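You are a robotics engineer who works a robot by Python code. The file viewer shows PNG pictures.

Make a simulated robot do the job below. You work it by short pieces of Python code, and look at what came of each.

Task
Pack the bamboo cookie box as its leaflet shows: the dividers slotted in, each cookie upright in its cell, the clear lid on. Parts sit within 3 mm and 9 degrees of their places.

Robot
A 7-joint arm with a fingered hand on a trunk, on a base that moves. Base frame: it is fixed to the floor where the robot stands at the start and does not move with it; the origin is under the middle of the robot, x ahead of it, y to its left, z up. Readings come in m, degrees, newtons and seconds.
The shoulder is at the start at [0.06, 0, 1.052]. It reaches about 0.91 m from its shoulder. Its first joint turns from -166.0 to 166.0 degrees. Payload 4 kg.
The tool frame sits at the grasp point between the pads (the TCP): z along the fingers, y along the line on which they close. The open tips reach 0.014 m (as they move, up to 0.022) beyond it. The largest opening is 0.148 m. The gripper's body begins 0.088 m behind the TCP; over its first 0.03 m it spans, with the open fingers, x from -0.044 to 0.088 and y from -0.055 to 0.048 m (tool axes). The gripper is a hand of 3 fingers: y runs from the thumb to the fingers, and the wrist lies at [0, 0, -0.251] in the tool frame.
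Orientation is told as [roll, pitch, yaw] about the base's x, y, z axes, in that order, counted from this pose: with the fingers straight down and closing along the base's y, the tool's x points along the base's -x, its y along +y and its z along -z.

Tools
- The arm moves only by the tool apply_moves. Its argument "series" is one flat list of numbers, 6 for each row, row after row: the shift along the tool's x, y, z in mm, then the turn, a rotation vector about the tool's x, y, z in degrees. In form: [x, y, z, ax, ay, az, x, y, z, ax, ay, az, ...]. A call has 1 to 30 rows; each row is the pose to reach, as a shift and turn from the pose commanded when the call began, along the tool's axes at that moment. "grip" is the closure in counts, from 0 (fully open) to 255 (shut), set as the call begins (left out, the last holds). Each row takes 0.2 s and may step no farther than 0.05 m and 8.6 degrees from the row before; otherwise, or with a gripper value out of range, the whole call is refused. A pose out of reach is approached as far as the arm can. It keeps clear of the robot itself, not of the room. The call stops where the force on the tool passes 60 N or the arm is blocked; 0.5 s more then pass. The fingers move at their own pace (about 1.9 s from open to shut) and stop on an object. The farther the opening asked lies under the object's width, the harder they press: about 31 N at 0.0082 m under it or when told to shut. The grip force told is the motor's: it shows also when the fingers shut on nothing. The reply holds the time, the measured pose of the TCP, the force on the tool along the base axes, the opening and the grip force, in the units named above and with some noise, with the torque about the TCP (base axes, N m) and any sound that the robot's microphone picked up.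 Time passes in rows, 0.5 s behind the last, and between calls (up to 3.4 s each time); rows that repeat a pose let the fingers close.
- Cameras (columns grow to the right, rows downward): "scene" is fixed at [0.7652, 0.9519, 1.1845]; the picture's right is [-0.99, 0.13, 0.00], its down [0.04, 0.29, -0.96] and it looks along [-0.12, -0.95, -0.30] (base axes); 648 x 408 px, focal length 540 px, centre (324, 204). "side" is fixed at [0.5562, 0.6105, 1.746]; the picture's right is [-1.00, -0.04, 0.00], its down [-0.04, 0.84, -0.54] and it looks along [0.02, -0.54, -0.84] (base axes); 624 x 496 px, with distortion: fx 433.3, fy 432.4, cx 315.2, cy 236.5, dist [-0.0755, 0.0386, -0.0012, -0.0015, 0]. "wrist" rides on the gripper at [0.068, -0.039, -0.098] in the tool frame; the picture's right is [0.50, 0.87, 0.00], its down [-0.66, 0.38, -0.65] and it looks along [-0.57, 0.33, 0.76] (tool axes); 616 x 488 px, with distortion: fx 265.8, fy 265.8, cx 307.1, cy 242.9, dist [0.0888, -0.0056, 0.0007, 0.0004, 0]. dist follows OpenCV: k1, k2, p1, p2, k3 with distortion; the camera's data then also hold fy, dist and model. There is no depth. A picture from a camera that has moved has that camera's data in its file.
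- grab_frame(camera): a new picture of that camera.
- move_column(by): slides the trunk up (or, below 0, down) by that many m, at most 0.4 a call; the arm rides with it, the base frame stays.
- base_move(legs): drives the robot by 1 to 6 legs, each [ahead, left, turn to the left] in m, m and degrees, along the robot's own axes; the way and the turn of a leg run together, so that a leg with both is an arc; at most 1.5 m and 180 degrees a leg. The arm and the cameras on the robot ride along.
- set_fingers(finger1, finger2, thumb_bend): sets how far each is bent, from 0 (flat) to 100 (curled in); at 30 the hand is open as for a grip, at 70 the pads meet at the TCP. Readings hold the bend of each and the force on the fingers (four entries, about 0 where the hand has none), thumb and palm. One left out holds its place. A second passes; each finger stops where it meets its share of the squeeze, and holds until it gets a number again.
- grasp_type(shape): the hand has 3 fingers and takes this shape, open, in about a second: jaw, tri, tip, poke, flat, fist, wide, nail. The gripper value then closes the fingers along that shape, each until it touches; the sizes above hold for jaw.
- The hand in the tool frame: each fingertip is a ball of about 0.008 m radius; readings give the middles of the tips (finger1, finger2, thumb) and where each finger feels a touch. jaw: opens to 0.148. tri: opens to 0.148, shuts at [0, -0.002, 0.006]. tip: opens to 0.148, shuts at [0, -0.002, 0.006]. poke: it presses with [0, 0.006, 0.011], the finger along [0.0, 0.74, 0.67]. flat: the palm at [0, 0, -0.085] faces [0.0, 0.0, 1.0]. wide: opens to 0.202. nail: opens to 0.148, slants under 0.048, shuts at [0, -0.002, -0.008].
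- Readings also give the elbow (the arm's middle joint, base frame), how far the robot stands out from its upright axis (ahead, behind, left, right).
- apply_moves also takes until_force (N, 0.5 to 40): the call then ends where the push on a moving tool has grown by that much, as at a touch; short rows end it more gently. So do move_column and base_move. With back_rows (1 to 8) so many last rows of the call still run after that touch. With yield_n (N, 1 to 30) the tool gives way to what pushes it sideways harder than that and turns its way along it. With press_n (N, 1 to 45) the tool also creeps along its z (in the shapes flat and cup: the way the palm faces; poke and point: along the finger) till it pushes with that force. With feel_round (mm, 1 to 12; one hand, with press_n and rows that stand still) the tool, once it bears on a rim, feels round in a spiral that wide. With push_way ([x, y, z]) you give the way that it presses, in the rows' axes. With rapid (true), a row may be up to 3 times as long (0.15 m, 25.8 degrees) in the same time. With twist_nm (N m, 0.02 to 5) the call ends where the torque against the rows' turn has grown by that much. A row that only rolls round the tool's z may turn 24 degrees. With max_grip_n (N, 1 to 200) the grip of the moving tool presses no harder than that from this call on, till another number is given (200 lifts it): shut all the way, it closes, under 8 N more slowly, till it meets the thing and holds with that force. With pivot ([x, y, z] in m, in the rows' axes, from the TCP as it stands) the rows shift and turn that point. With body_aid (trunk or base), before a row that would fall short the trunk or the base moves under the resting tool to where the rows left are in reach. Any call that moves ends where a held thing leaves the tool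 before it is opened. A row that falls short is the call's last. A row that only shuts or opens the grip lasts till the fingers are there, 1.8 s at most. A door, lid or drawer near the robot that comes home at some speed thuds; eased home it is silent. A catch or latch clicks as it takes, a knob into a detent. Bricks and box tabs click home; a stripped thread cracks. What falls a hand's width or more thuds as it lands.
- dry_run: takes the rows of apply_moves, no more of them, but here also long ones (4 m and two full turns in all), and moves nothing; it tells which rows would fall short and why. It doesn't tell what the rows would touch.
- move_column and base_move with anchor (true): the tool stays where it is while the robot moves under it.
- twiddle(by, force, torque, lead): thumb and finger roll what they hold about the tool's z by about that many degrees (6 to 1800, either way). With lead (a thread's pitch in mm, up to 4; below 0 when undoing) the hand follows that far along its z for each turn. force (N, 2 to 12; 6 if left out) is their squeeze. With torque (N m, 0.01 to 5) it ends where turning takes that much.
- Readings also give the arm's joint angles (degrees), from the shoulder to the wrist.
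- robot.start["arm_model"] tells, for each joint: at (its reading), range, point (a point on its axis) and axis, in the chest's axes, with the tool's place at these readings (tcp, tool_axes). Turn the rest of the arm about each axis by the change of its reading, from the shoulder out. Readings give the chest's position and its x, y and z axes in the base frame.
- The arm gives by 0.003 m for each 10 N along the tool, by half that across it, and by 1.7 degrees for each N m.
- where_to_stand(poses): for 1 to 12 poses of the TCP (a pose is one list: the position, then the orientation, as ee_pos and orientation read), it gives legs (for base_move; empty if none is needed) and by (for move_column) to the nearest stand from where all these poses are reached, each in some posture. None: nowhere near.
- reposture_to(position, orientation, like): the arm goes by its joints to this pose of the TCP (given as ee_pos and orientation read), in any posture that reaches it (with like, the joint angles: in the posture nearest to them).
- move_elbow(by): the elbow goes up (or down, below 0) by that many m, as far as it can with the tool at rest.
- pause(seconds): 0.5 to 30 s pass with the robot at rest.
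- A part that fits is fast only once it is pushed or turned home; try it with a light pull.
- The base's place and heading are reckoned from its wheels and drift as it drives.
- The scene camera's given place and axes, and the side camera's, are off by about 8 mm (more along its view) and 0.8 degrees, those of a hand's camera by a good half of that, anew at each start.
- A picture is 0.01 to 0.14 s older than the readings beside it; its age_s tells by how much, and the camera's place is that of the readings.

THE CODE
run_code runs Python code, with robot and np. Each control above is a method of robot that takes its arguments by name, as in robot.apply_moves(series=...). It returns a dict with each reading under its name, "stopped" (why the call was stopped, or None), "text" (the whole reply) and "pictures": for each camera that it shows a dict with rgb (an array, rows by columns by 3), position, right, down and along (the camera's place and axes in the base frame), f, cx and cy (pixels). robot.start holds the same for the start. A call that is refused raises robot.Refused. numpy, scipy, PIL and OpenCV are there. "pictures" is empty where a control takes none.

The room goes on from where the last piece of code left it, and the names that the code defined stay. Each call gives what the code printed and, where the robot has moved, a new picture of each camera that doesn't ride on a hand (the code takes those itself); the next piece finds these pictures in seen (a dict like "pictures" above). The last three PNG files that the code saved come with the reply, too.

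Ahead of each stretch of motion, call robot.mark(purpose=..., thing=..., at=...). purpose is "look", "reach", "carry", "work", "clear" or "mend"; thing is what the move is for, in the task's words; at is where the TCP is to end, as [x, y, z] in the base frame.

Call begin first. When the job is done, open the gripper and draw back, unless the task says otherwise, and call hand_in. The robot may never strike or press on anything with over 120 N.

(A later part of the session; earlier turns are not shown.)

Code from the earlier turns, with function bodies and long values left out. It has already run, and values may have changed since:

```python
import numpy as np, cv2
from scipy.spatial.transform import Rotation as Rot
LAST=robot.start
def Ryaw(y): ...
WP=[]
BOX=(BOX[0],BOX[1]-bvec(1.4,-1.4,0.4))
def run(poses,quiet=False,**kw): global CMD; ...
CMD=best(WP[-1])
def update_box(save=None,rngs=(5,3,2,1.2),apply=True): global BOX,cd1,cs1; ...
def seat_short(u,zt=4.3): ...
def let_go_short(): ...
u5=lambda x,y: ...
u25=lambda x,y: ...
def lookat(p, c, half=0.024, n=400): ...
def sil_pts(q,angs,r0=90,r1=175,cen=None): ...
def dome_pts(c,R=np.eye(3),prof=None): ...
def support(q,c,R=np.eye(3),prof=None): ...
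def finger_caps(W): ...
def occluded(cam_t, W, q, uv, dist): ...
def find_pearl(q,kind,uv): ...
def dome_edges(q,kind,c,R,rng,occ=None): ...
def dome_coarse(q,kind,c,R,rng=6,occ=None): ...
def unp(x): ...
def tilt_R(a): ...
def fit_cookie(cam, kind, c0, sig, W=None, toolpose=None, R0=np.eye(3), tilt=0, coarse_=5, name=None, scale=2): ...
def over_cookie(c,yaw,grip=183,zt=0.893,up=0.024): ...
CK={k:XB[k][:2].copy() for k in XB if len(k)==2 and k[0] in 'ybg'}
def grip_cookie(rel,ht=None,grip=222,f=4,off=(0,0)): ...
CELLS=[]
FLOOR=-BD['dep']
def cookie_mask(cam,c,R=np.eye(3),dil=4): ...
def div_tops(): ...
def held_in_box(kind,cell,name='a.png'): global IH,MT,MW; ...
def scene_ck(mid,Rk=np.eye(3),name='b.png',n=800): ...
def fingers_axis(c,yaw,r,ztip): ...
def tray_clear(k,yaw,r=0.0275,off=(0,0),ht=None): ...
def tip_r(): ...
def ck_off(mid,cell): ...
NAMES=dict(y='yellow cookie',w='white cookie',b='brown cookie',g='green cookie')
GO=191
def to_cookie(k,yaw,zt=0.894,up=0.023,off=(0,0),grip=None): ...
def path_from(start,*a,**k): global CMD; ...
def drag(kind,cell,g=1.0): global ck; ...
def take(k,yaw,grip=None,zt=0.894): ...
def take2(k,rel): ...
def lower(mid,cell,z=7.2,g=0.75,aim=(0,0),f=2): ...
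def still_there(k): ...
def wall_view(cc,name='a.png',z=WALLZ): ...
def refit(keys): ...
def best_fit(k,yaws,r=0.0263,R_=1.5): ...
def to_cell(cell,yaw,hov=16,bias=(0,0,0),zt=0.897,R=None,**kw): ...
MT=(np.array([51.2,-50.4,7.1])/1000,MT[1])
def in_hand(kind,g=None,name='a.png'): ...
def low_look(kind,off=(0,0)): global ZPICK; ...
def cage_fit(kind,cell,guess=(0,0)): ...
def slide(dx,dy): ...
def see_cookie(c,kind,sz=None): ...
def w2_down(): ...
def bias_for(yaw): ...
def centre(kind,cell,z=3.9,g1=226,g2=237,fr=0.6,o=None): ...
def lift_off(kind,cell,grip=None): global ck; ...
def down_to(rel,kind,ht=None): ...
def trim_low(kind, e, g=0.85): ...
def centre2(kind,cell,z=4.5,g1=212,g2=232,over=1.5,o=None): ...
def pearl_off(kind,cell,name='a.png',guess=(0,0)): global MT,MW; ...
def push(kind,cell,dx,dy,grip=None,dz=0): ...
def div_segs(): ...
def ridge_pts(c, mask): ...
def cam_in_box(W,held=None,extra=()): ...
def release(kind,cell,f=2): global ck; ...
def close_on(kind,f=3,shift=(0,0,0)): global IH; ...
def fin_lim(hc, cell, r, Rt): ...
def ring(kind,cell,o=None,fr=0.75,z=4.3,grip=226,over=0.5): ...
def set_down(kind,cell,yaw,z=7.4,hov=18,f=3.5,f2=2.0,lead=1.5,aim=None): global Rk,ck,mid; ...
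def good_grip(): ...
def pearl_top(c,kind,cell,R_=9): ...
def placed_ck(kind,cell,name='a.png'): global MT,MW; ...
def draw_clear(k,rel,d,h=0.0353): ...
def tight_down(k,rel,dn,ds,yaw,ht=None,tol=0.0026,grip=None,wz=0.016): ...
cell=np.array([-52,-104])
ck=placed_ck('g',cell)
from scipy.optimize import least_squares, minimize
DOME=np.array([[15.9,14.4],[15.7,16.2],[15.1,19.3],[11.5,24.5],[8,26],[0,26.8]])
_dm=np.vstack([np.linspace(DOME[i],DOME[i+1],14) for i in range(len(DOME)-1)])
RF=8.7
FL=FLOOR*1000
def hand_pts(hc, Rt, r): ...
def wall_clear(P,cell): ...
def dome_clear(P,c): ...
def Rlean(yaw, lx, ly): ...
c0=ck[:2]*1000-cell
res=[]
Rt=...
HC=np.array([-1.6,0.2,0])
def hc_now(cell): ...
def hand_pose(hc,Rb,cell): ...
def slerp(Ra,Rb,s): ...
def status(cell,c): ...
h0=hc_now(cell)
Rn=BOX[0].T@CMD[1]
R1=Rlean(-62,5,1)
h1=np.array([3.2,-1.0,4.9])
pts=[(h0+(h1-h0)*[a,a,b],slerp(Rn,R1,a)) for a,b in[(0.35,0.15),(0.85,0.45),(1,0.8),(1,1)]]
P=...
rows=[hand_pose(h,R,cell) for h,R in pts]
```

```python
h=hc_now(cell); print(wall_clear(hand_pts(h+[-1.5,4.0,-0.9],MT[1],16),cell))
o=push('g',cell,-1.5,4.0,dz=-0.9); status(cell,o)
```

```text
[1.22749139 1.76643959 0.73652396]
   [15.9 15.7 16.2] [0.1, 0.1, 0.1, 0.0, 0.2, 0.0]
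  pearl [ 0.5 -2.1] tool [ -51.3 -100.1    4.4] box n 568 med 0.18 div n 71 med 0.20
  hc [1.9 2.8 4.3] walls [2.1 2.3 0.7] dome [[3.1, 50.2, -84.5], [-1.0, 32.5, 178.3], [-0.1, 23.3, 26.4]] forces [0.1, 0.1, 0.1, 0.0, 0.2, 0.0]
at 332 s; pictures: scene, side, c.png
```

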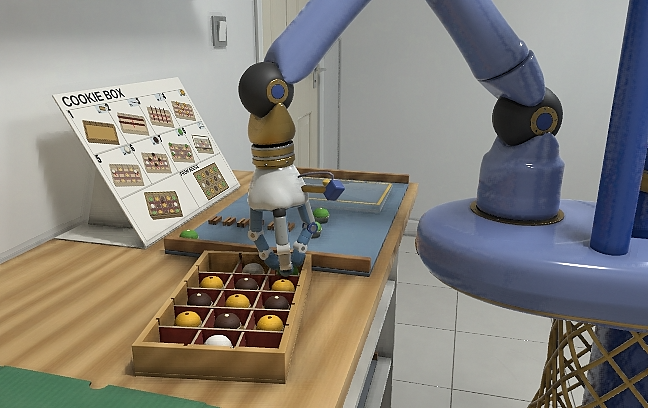

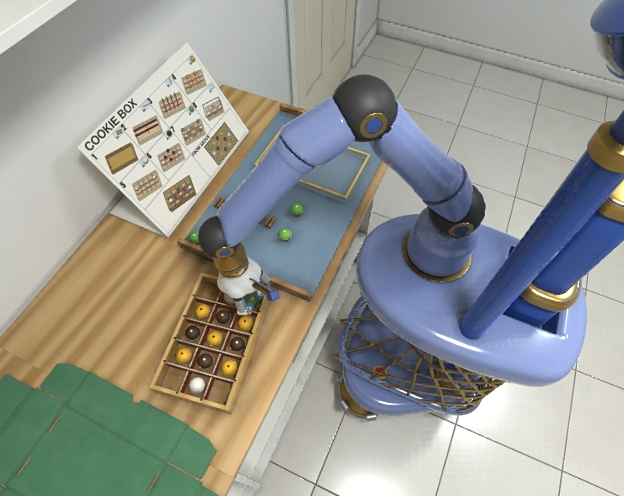

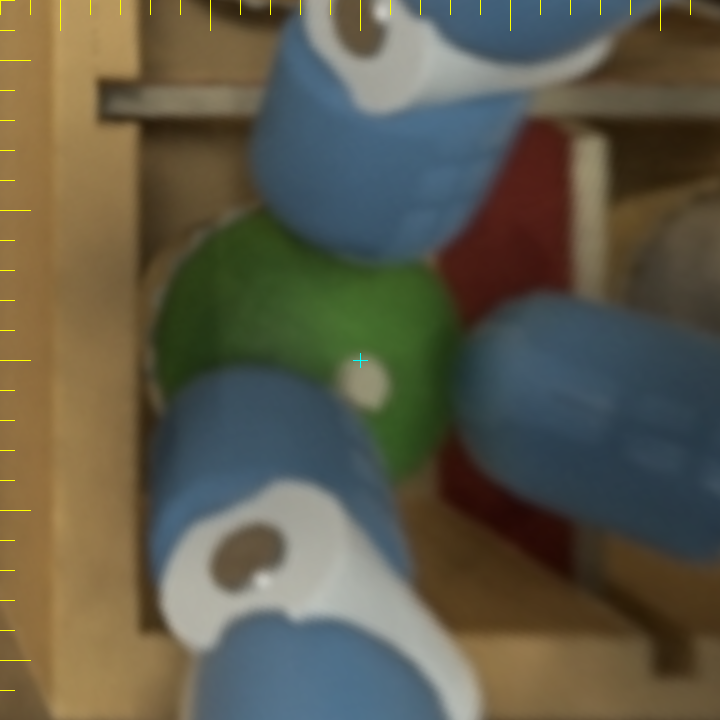

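```python
h=hc_now(cell); print(wall_clear(hand_pts(h+[-0.1,1.7,-0.8],MT[1],16),cell))
o=push('g',cell,-0.1,1.7,dz=-0.8); status(cell,o)
if np.linalg.norm(o)<1.6: lift_off('g',cell,216)
```

```text
[0.42864129 1.46618033 0.1857268 ]
  | ['touch: [-, -, [-0.0006, -0.0146, 0.0134]]']
   [15.9 16.  16.2] [0.0, 0.2, 0.0, 0.0, 3.2, 0.1]
  pearl [ 0.3 -1.4] tool [-51.5 -99.2   4. ] box n 559 med 0.19 div n 73 med 0.20
  hc [1.7 3.7 3.9] walls [1.3 1.9 0.3] dome [[3.0, 52.0, -84.5], [-1.2, 35.5, 178.5], [-0.5, 23.9, 25.6]] forces [0.0, 0.2, 0.0, 0.0, 3.2, 0.1]
  placed off [ 0.2 -1.5] n 48 med 0.17 pearl [-0.08 -0.13] | tool [-51.3 -98.8  27.4] box n 559 med 0.13 div n 77 med 0.20
at 334 s; pictures: scene, side, c.png, a.png
```

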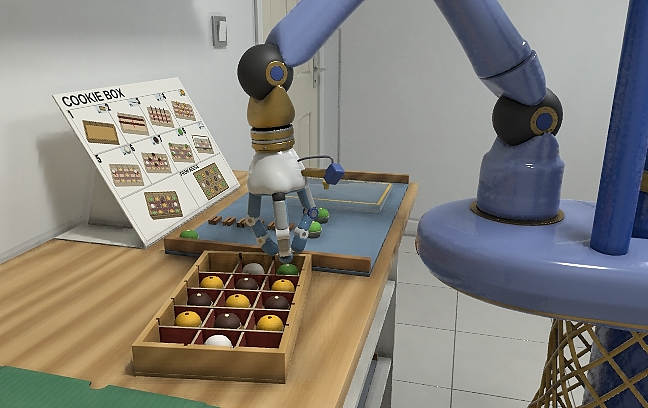

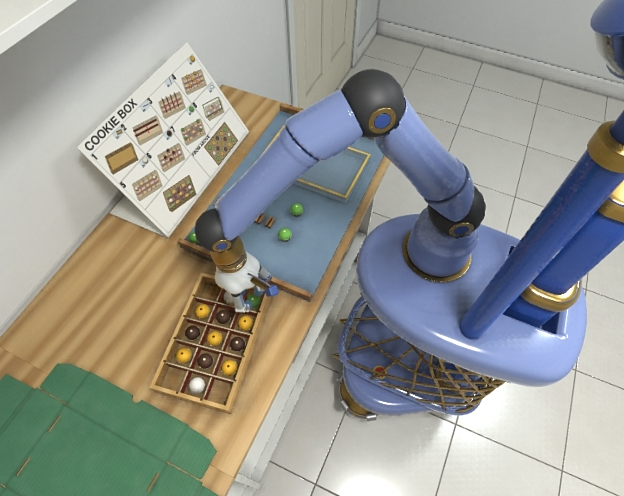

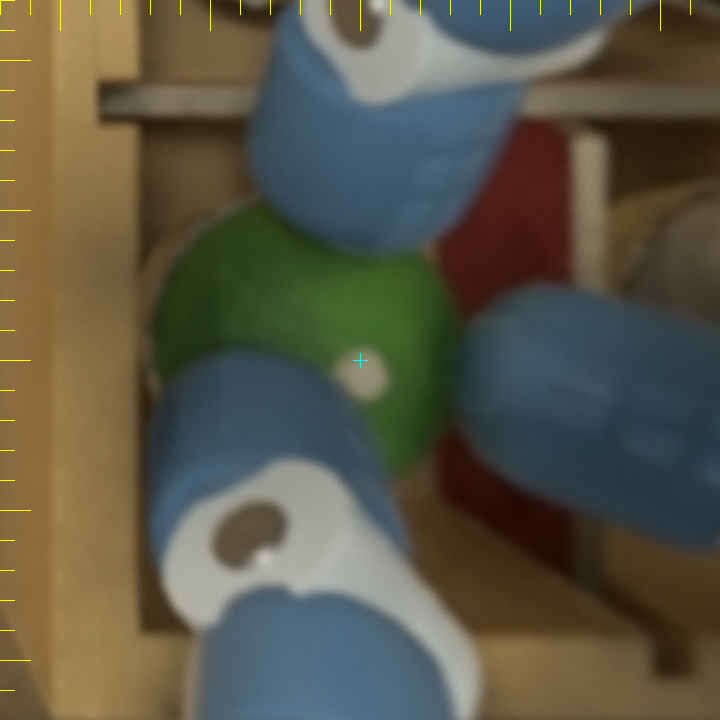

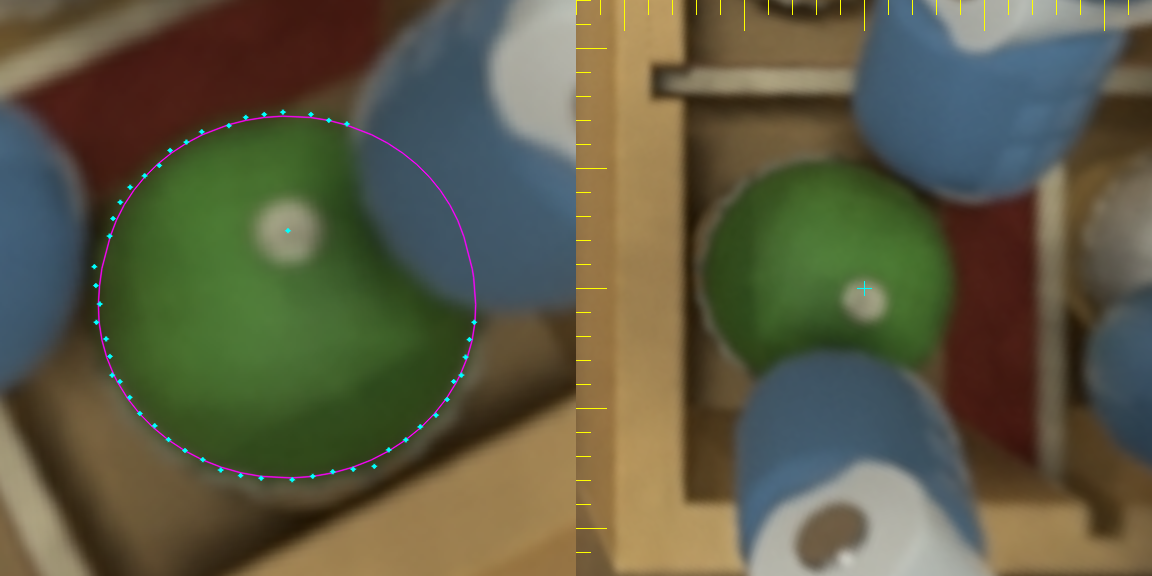

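```python
CELLS.append(('g',-52,-104)); CK.pop('g1'); update_box(); still_there('g2')
ok=take('g2',-87,grip=GO); print(ok,good_grip() if ok else None)
```

```text
box moved [-0.05 -0.03] -0.03 med 0.1 692
  side cam g2 [-2.2  0.2] n 50 med 0.38 pearl [0.05 0.01]
t 336.1 pos [0.6562, 0.0243, 0.8736] ori [0.3, 0.2, -86.8] F [0.4, -0.8, 0.2] M [-0.01, 0.02, 0.0] w 0.0356 gf 0.2 stop None
  cookie [0.6541 0.0201 0.8283] from tool [ -2.   -4.1 -45. ] tool-cmd [ 1.2  0.6 -0.3] n 53 med 0.11 pearl [-0.   -0.06]
  cookie in tool axes [-1.1  0.2 21.7] n 60 med 0.11 pearl [-0.05 -0.08] forces [0.0, 0.1, 0.0, 0.0, 0.0, 0.0]
  | ['mean force: [0.11, -0.11, 0.32]', 'touch: [[0.0154, 0.0091, 0.0073], [-0.015, 0.0089, 0.0072], [-0.0008, -0.016, 0.007]]']
  closed [23.4 22.8 22.9] [2.4 2.5 2.3] 0.0296 tip z [0.0062 0.0068 0.0052]
  in hand (tool axes) mid [-1.3  1.1  6.8] base 20.8 tilt [ 0.5 -0.1] n 49 med 0.12 pearl [-0.01 -0.05]
True True
at 338 s; pictures: scene, side, d.png, c.png
```

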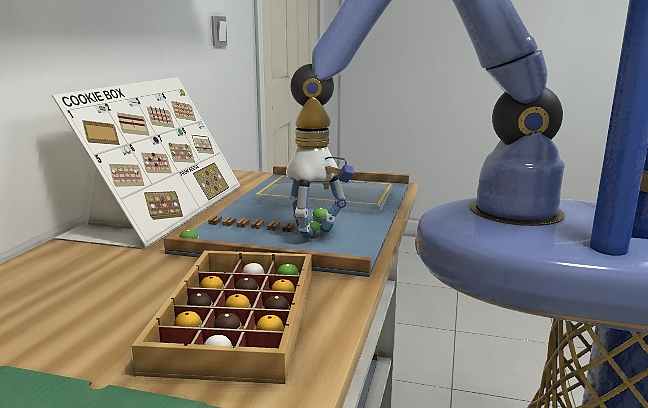

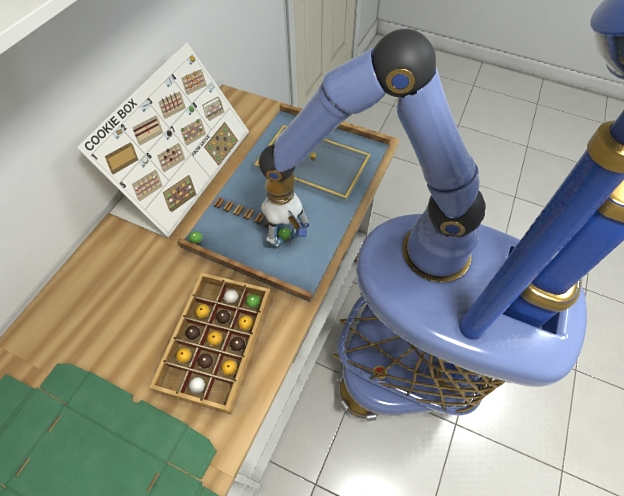

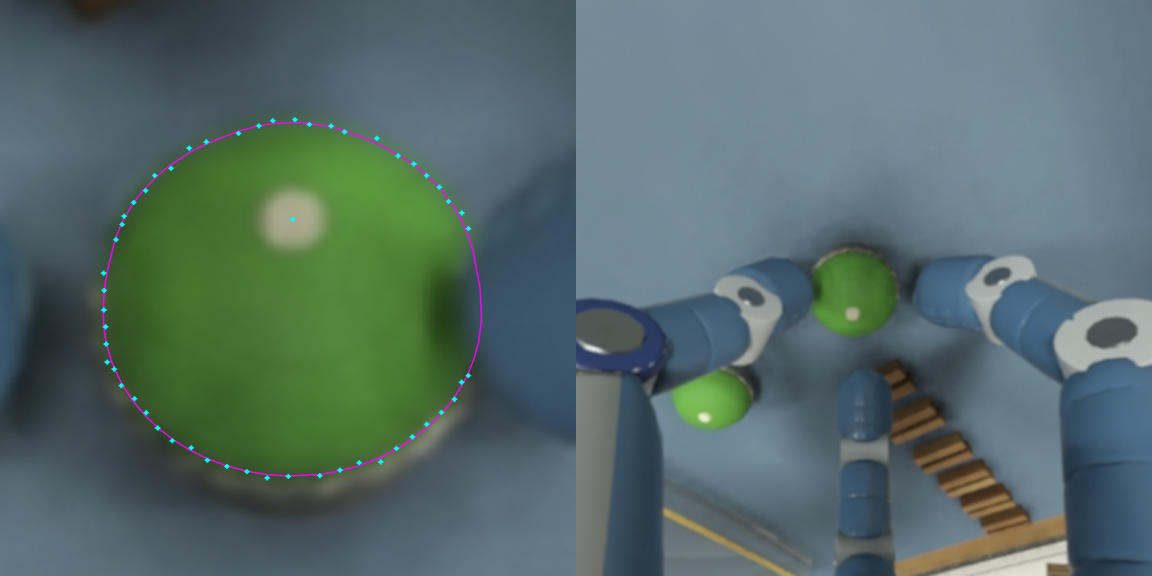

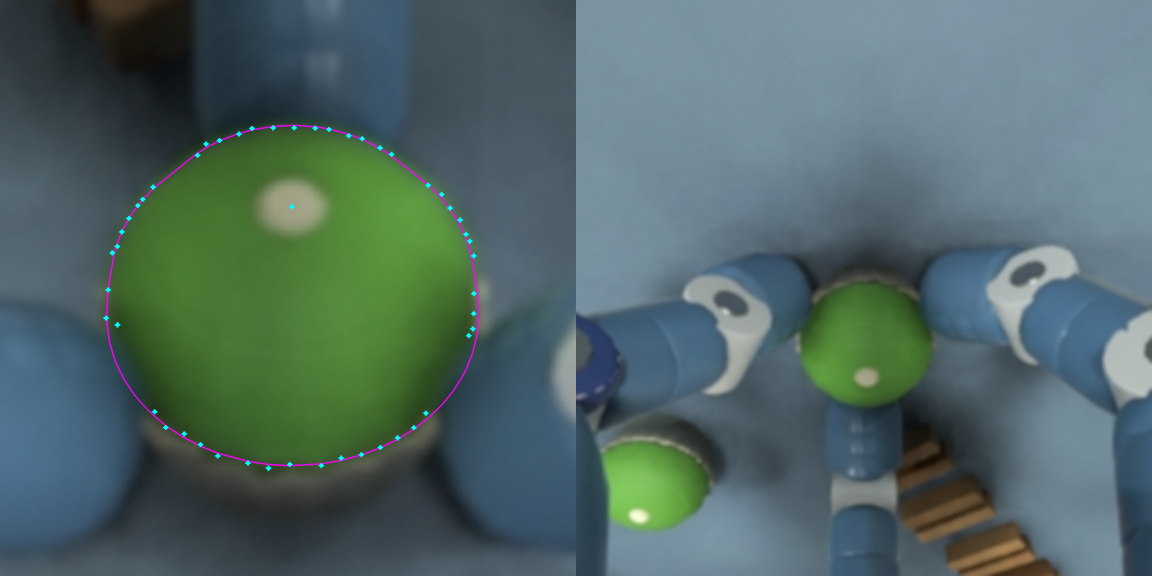

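```python
cell=np.array([52,-104]); aim=-np.sign(cell)*1.5
print(wall_clear(hand_pts(np.r_[aim,12.6],Rlean(-87,0,0),27),cell))
print(set_down('g',cell,-87,z=12.6,aim=aim,f2=2.8)); print(ck)
```

```text
[8.40124224 0.65956479 8.40068897]
  | ['touch: [[0.0139, 0.009, 0.0069], [-0.015, 0.0083, 0.0072], [0.0006, -0.016, 0.0069]]']
  in hand (tool axes) mid [-1.5  1.2  6.5] base 20.5 tilt [-1.5  0.7] n 46 med 0.11 pearl [-0.04 -0.1 ]
  tool in box [ 49.8 -99.   21. ] minus cmd [ 0.6  1.8 -1.6] | cookie off [-0.6  3.9] base z 0.6 tilt [-1.5  0.5] box n 649 med 0.16 div n 72 med 0.20
  | ['touch: [[0.0152, 0.0089, 0.007], [-0.0134, 0.0097, 0.007], [-0.0001, -0.0155, 0.0074]]']
   [22.8 22.8 21.7] [2.3, 2.4, 0.0, 0.1, 2.3, 0.1] None
  in hand (tool axes) mid [-1.4  1.3  6.6] base 20.6 tilt [-1.   0.5] n 46 med 0.13 pearl [-0.02 -0.11]
  tool in box [  48.2 -101.4   11.3] minus cmd [-0.1  0.9 -2.2] | cookie off [-2.1  1.6] base z -9.3 tilt [-0.9  0.3] box n 641 med 0.21 div n 69 med 0.30
  off [-1.7  1.2] aim [-1.5  1.5]
  | ['mean force: [-0.13, 0.54, -0.02]', 'touch: [-, [-0.0293, 0.0142, 0.0108], -]']
  open [27.  27.  25.4] [0.1, 1.2, 0.0, 0.1, 0.1, 0.0]
  placed off [-0.1 -4.6] n 54 med 0.16 pearl [0.08 0.06] | tool [  48.1 -101.    11.9] box n 650 med 0.20 div n 70 med 0.30
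True
[ 0.05188978 -0.10861636 -0.03375157]
at 343 s; pictures: scene, side, b.png, a.png
```

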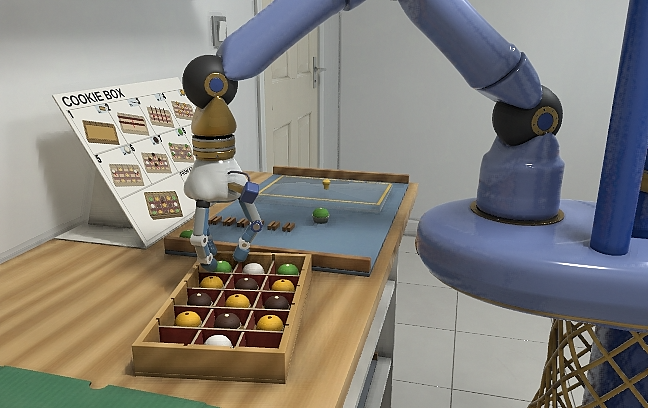

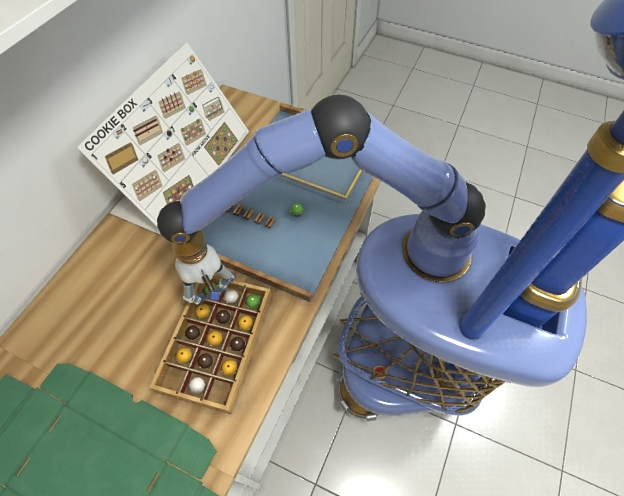

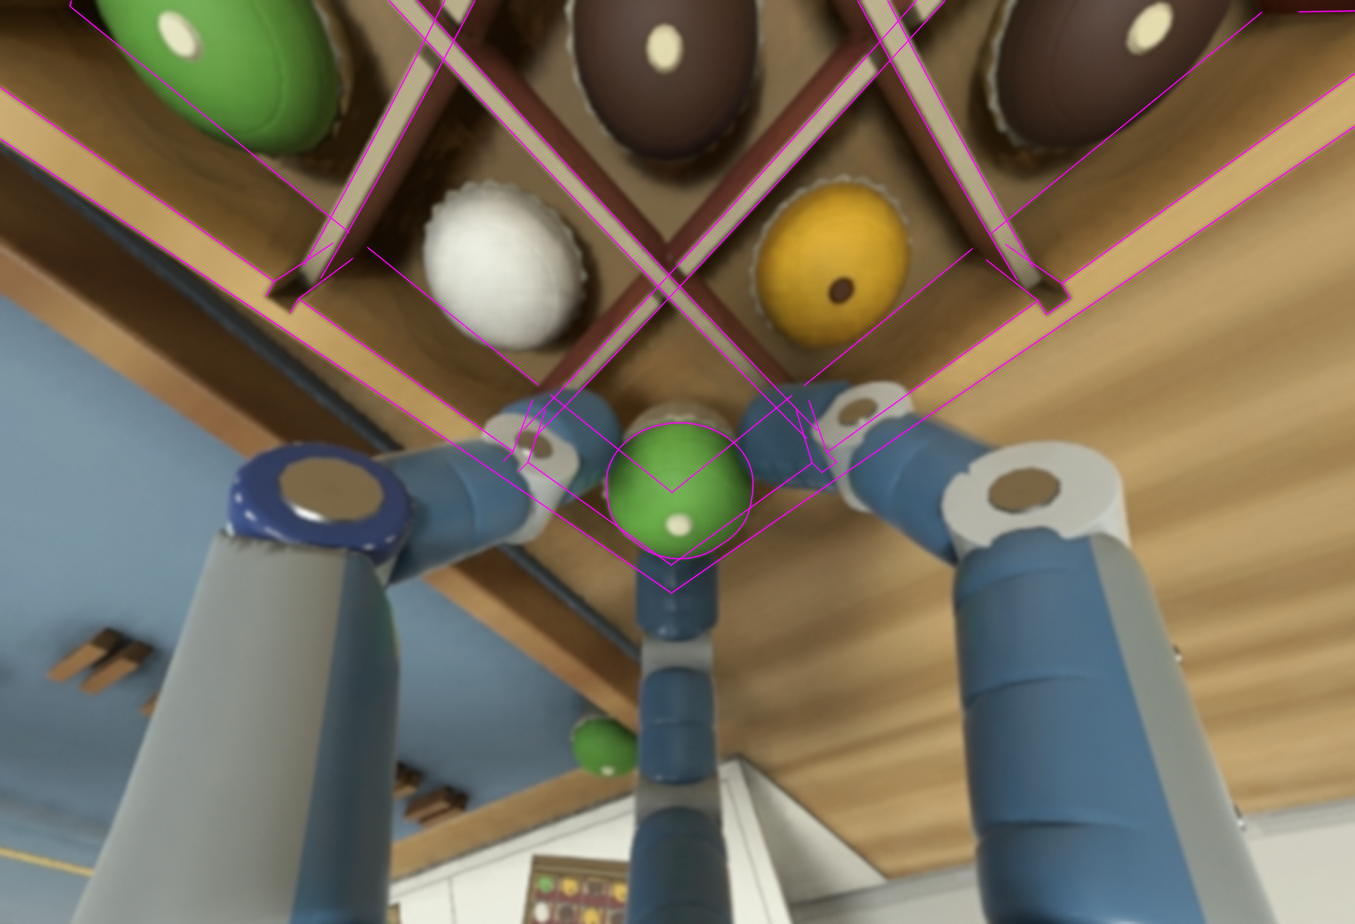

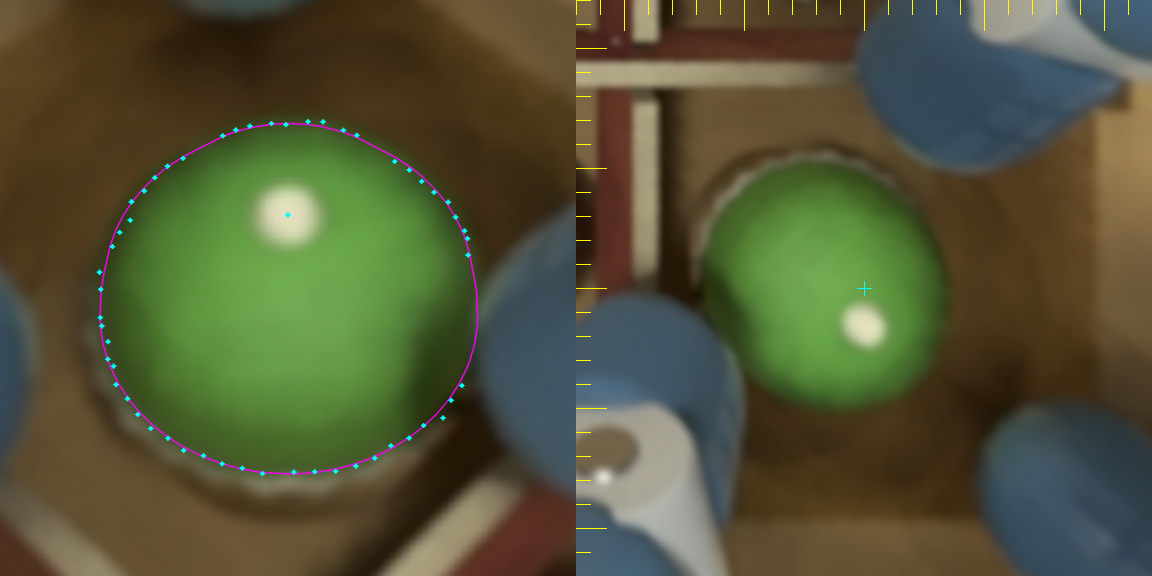

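```python
def plan_v(cell,c0,yaw0,dys=(-10,-5,0,5,10),leans=None,rs=(14,15,16,17.5),over=0.8):
    u=-c0/np.linalg.norm(c0); D=-c0+over*u; nrm=np.array([-u[1],u[0]]); sg=-np.sign(cell); res=[]
    if leans is None: leans=[(a*sg[0],b*sg[1]) for a in(0,3,6) for b in(0,3,6)]
    for dy in dys:
      for lx,ly in leans:
        Rt=Rlean(yaw0+dy,lx,ly); e=hand_pts(np.zeros(3),Rt,20)[:,0,:2]; front=int(np.argmax(e@u)); back=[i for i in range(3) if i!=front]
        for r in rs:
          for a in np.arange(-1,6,1.):
            f=lambda v:dome_clear(hand_pts(np.r_[c0+a*u+v[0]*nrm,v[1]],Rt,r),c0)[back,0]
            v=np.array([0,4.5])
            for it in range(4):
                F=f(v); J=np.c_[(f(v+[.4,0])-F)/.4,(f(v+[0,.4])-F)/.4]; v=v-np.clip(np.linalg.lstsq(J,F,rcond=None)[0],-3,3)
            if np.abs(f(v)).max()>0.1: continue
            hc=np.r_[c0+a*u+v[0]*nrm,v[1]]; P=hand_pts(hc,Rt,r); dc=dome_clear(P,c0)
            if dc[front,0]<0.5: continue
            wc=np.minimum(wall_clear(P,cell),wall_clear(P+np.r_[D,-0.6],cell))
            V=np.array([np.tan(np.radians(dc[i,1]))*np.array([np.cos(np.radians(dc[i,2])),np.sin(np.radians(dc[i,2]))]) for i in back])
            l=V@nrm; w=np.clip(l[1]/(l[1]-l[0]),0,1); n_=w*V[0]+(1-w)*V[1]; cap=n_@u-0.5*abs(n_@nrm)
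            res.append((round(cap+0.12*min(wc.min()-0.6,0)-0.0015*abs(dy),3),round(cap,2),yaw0+dy,lx,ly,r,np.round(hc,1),np.round(dc,1).tolist(),np.round(wc,1)))
    res.sort(key=lambda o:-o[0]); return res
c0=ck[:2]*1000-cell; res=plan_v(cell,c0,-87)
for o in res[:10]: print(o)
```

```text
(np.float64(0.254), np.float64(0.27), -77, np.int64(-6), np.int64(0), 15, array([-3.6, -3.5,  4.6]), [[0.6, 29.7, -84.1], [0.0, 23.3, 141.4], [0.0, 41.1, 17.9]], array([2.9, 1. , 1.1]))
(np.float64(0.239), np.float64(0.25), -82, np.int64(-6), np.int64(0), 15, array([-3.4, -2.5,  4.9]), [[1.4, 32.2, -89.5], [0.0, 24.1, 139.4], [0.0, 39.0, 10.5]], array([2.7, 0.6, 1.6]))
(np.float64(0.232), np.float64(0.25), -77, np.int64(-6), np.int64(0), 16, array([-3.4, -2.5,  4.3]), [[1.5, 40.2, -85.8], [0.0, 23.8, 145.9], [0.0, 45.3, 15.5]], array([1.5, 0.5, 1. ]))
(np.float64(0.22), np.float64(0.28), -77, np.int64(-6), np.int64(0), 16, array([-3.3, -3.5,  4. ]), [[0.6, 36.6, -85.7], [-0.0, 22.4, 142.4], [0.0, 47.8, 18.7]], array([1.8, 0.3, 0.5]))
(np.float64(0.214), np.float64(0.23), -77, np.int64(-6), np.int64(0), 15, array([-3.6, -2.5,  4.9]), [[1.4, 33.9, -84.5], [0.0, 23.0, 145.4], [0.0, 38.6, 14.7]], array([2.5, 1.5, 1.8]))
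(np.float64(0.209), np.float64(0.22), -82, np.int64(-6), np.int64(0), 16, array([-3.1, -1.5,  4.6]), [[2.3, 41.9, -91.0], [-0.0, 22.8, 144.0], [0.0, 43.4, 8.1]], array([1.4, 0.7, 0.9]))
(np.float64(0.205), np.float64(0.21), -87, np.int64(-6), np.int64(3), 15, array([-3.4, -1.5,  4.6]), [[0.9, 37.3, -94.0], [0.0, 20.8, 135.6], [0.0, 40.0, 4.0]], array([1.7, 0.5, 1.3]))
(np.float64(0.204), np.float64(0.24), -82, np.int64(-6), np.int64(0), 14, array([-3.7, -3.5,  5.2]), [[0.7, 22.9, -87.7], [0.0, 20.5, 134.5], [0.0, 34.7, 13.2]], array([4.1, 0.4, 2.2]))
(np.float64(0.202), np.float64(0.23), -82, np.int64(-6), np.int64(3), 16, array([-3.3, -1.5,  4. ]), [[1.1, 45.8, -90.6], [-0.0, 22.8, 142.4], [0.0, 45.7, 9.1]], array([0.4, 1. , 0.7]))
(np.float64(0.2), np.float64(0.22), -77, np.int64(-6), np.int64(0), 14, array([-3.8, -3.5,  5.2]), [[0.7, 23.0, -82.8], [0.0, 19.1, 140.5], [0.0, 34.2, 17.3]], array([3.8, 1.6, 1.7]))
at 343 s; pictures: none, as the robot has not moved
```

```python
def v_push(kind,cell,c0,yaw,lx,ly,r,h1,D,check=True,go=True):
    h0=hc_now(cell); Rn=BOX[0].T@CMD[1]; R1=Rlean(yaw,lx,ly); h1=np.array(h1,float); D=np.array(D,float); r0=tip_r().mean()
    pts=[(h0+(h1-h0)*[a,a,b],slerp(Rn,R1,a)) for a,b in[(0.25,-0.04),(0.7,0.25),(1,0.7),(1,1)]]+[(h1+D*s,R1) for s in(0.3,0.72,1)]
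    for i,(h,R) in enumerate(pts):
        P=hand_pts(h,R,(r0+r)/2 if i==0 else r); print('  ',np.round(h,1),'walls',np.round(wall_clear(P,cell),1),'dome',np.round(dome_clear(P,c0)[:,0],1))
    if not go: return
    rows=[hand_pose(h,R,cell) for h,R in pts]
    robot.mark(purpose='mend',thing=NAMES[kind],at=rows[-1][0].tolist())
    run(rows,grip=int(round(255*(1-(r-8)/74))),max_grip_n=9,quiet=True); o=pearl_off(kind,cell,'c.png'); status(cell,o); return o
o=v_push('g',cell,c0,-79,-6,0,15.3,[-3.5,-3.0,4.6],[0.1,5.6,-0.8])
```

```text
[-3.4  0.4 12.2] walls [8.5 3.5 7.5] dome [12.2  7.4 10.2]
   [-3.4 -1.7 10.1] walls [9.8 4.3 6.7] dome [6.3 4.4 4.9]
   [-3.5 -3.   6.8] walls [7.8 2.1 3.5] dome [2.9 2.  1.7]
   [-3.5 -3.   4.6] walls [6.  0.7 1.8] dome [ 1. -0. -0.]
   [-3.5 -1.3  4.4] walls [4.8 1.8 1.6] dome [ 1.9 -0.6 -0.4]
   [-3.4  1.   4. ] walls [3.3 1.5 1.3] dome [ 3.3 -1.3 -0.9]
   [-3.4  2.6  3.8] walls [2.2 1.3 1.2] dome [ 4.5 -1.6 -1. ]
  | ['touch: [-, [-0.0116, 0.0089, 0.0157], [-0.0023, -0.0115, 0.0113]]']
  pearl [ 0.2 -1.1] tool [  47.  -101.5    3.6] box n 529 med 0.31 div n 67 med 0.30
  hc [-4.2  1.1  3.6] walls [3.  1.3 0.9] dome [[0.6, 39.1, -83.6], [-1.0, 23.7, 140.6], [-0.5, 47.3, 11.5]] forces [0.0, 2.5, 0.1, 0.0, 1.2, 0.0]
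at 345 s; pictures: scene, side, c.png
```

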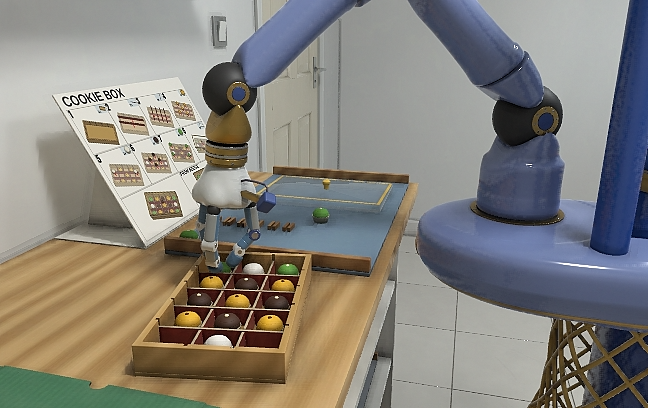

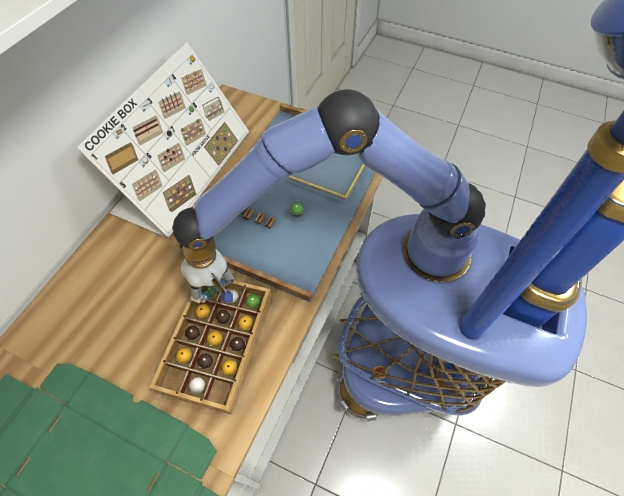

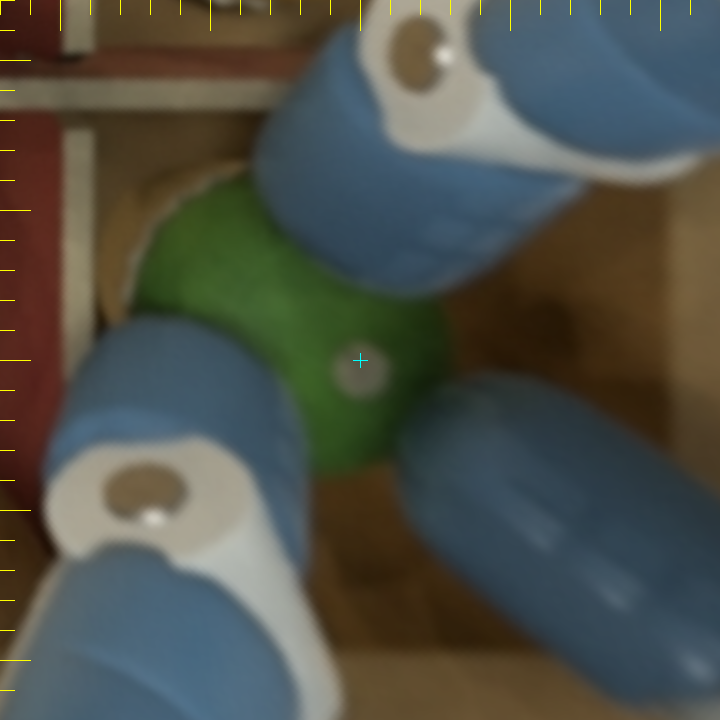

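```python
lift_off('g',cell,216); o=ck[:2]*1000-cell
if np.linalg.norm(o)<1.9:
    CELLS.append(('g',52,-104)); CK.pop('g2'); update_box(); still_there('g3')
    ok=take('g3',-117,grip=GO); print(ok,good_grip() if ok else None)
```

```text
placed off [-0.4 -0.6] n 46 med 0.09 pearl [-0.11  0.04] | tool [  47.3 -101.6   26.4] box n 660 med 0.24 div n 74 med 0.35
  box moved [0.03 0.09] 0.03 med 0.1 706
  side cam g3 [-1.1  2.2] n 36 med 0.42 pearl [-0.14 -0.04]
t 347.9 pos [0.628, -0.0561, 0.8715] ori [0.2, 0.3, -117.0] F [0.8, 0.3, 1.2] M [0.04, -0.02, -0.02] w 0.0373 gf 0.0 stop None
  cookie [ 0.6286 -0.0575  0.8286] from tool [ -0.3  -1.5 -43.3] tool-cmd [-0.9 -0.2 -1.6] n 60 med 0.13 pearl [ 0.01 -0.04]
  cookie in tool axes [-2.5 -0.4 20.7] n 60 med 0.16 pearl [-0.06 -0.12] forces [0.0, 0.0, 0.1, 0.0, 0.0, 0.0]
CHECK
False None
at 349 s; pictures: scene, side, a.png, d.png
```

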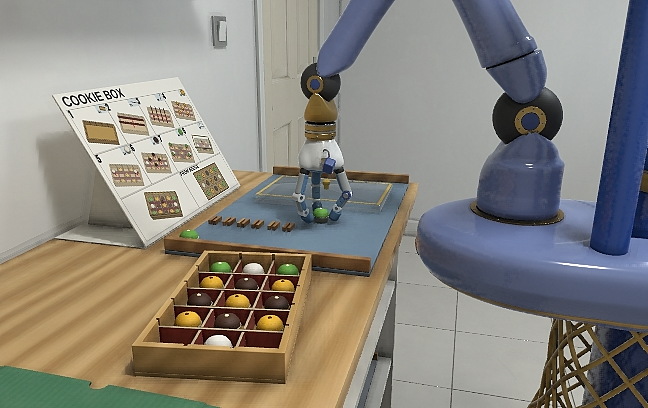

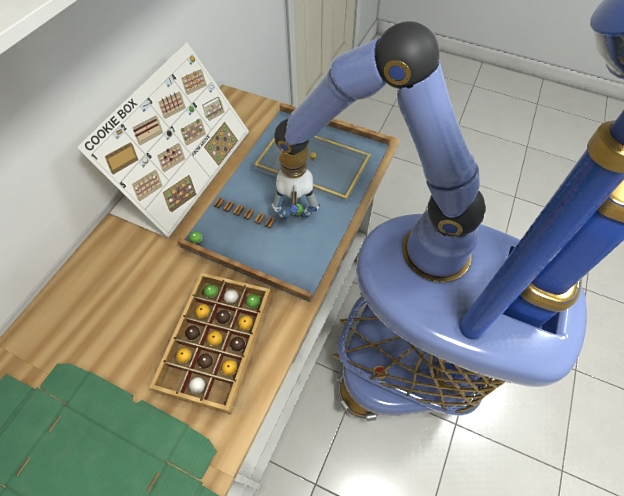

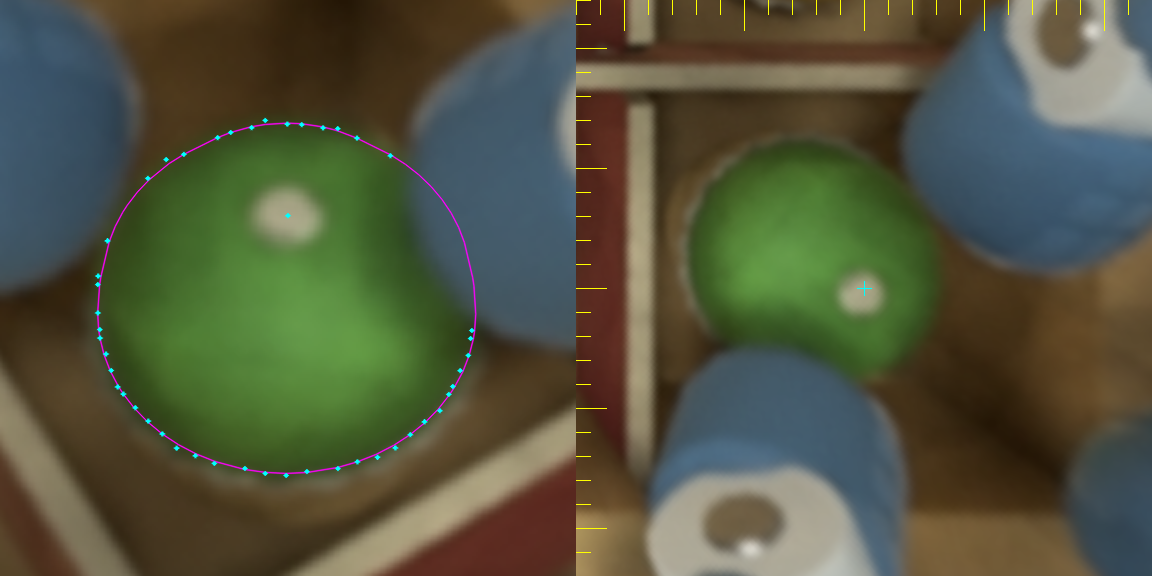

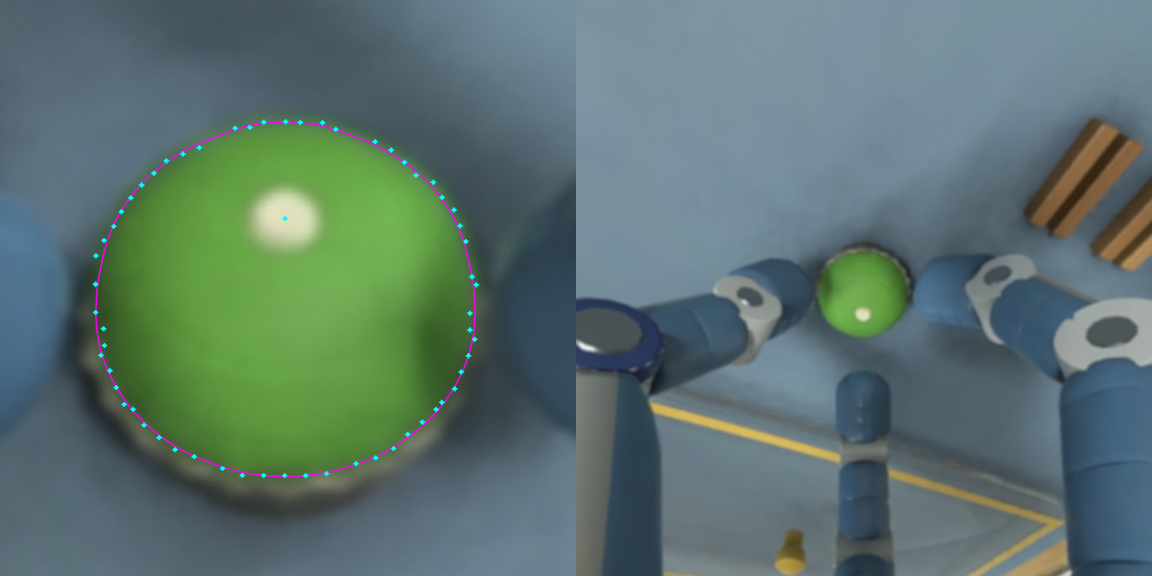

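```python
LIDV=[WP[-2],WP[-1]]
sh=CMD[1]@np.array([-0.0008,-0.0006,-0.0009])
print(close_on('g',shift=sh),good_grip())
```

```text
| ['touch: [[0.0139, 0.0084, 0.007], [-0.0146, 0.0088, 0.0067], [0.0001, -0.0169, 0.0068]]']
  closed [22.5 23.9 23.2] [2.7 2.2 2.3] 0.0314 tip z [0.0057 0.0062 0.006 ]
  in hand (tool axes) mid [-2.2  0.8  6.8] base 20.8 tilt [-0.9 -0.8] n 48 med 0.12 pearl [ 0.   -0.08]
True True
at 350 s; pictures: scene, side, c.png
```

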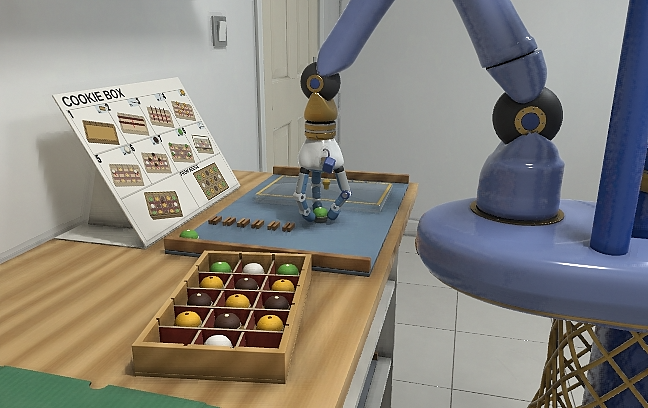

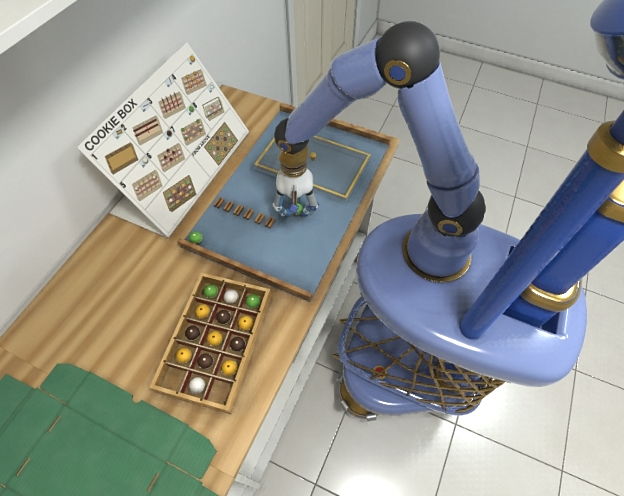

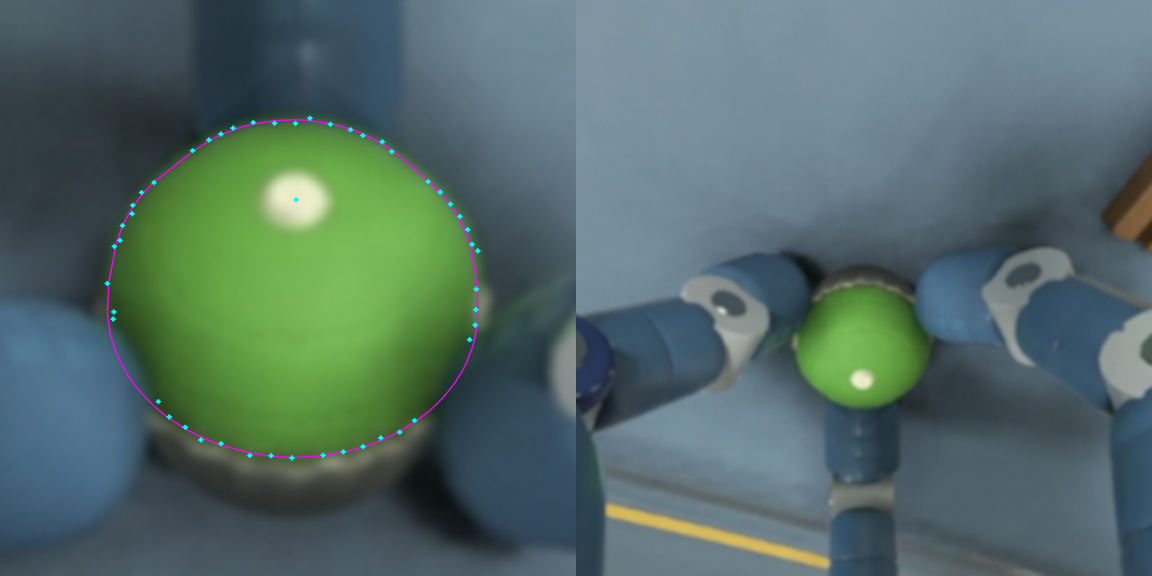

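```python
cell=np.array([52,104]); aim=np.array([0.6,0.6])
print(wall_clear(hand_pts(np.r_[aim,14.2],Rlean(-117,0,0),27),cell))
print(set_down('g',cell,-117,z=14.2,aim=aim,f2=2.8)); print(ck)
```

```text
[0.67548316 9.83813978 9.99248359]
  | ['touch: [[0.0145, 0.0084, 0.0068], [-0.0145, 0.009, 0.0076], [-0.0003, -0.0165, 0.0077]]']
  in hand (tool axes) mid [-1.6  1.   6.7] base 20.7 tilt [ 1.1 -0.1] n 46 med 0.12 pearl [ 0.02 -0.07]
  tool in box [ 51.5 106.8  21.1] minus cmd [ 0.5  0.1 -3.1] | cookie off [0.1 1. ] base z 0.4 tilt [ 1. -0.] box n 666 med 0.30 div n 43 med 0.70
  | ['touch: [[0.0139, 0.0092, 0.0069], [-0.0148, 0.0088, 0.0073], [0.0005, -0.017, 0.0074]]']
   [22.8 22.8 22.4] [2.6, 2.0, 0.0, 0.0, 2.0, 0.0] None
  in hand (tool axes) mid [-1.4  0.8  6.3] base 20.3 tilt [ 0.7 -0.9] n 46 med 0.11 pearl [ 0.03 -0.04]
  tool in box [ 51.7 107.1  13.6] minus cmd [ 0.4  0.3 -2.1] | cookie off [0.1 1.6] base z -6.7 tilt [ 0.8 -0.7] box n 662 med 0.34 div n 53 med 0.80
  off [0.3 1. ] aim [0.6 0.6]
  | ['mean force: [-0.09, -0.38, -0.04]', 'touch: [[0.0274, 0.0101, 0.012], -, -]']
  open [25.6 26.3 25.8] [0.8, 0.0, 0.0, 0.0, 0.0, 0.0]
  placed off [5.6 6.2] n 31 med 0.09 pearl [0.01 0.09] | tool [ 51.8 107.1  13.6] box n 615 med 0.40 div n 55 med 0.80
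True
[ 0.05757211  0.11018553 -0.0338222 ]
at 356 s; pictures: scene, side, b.png, a.png
```

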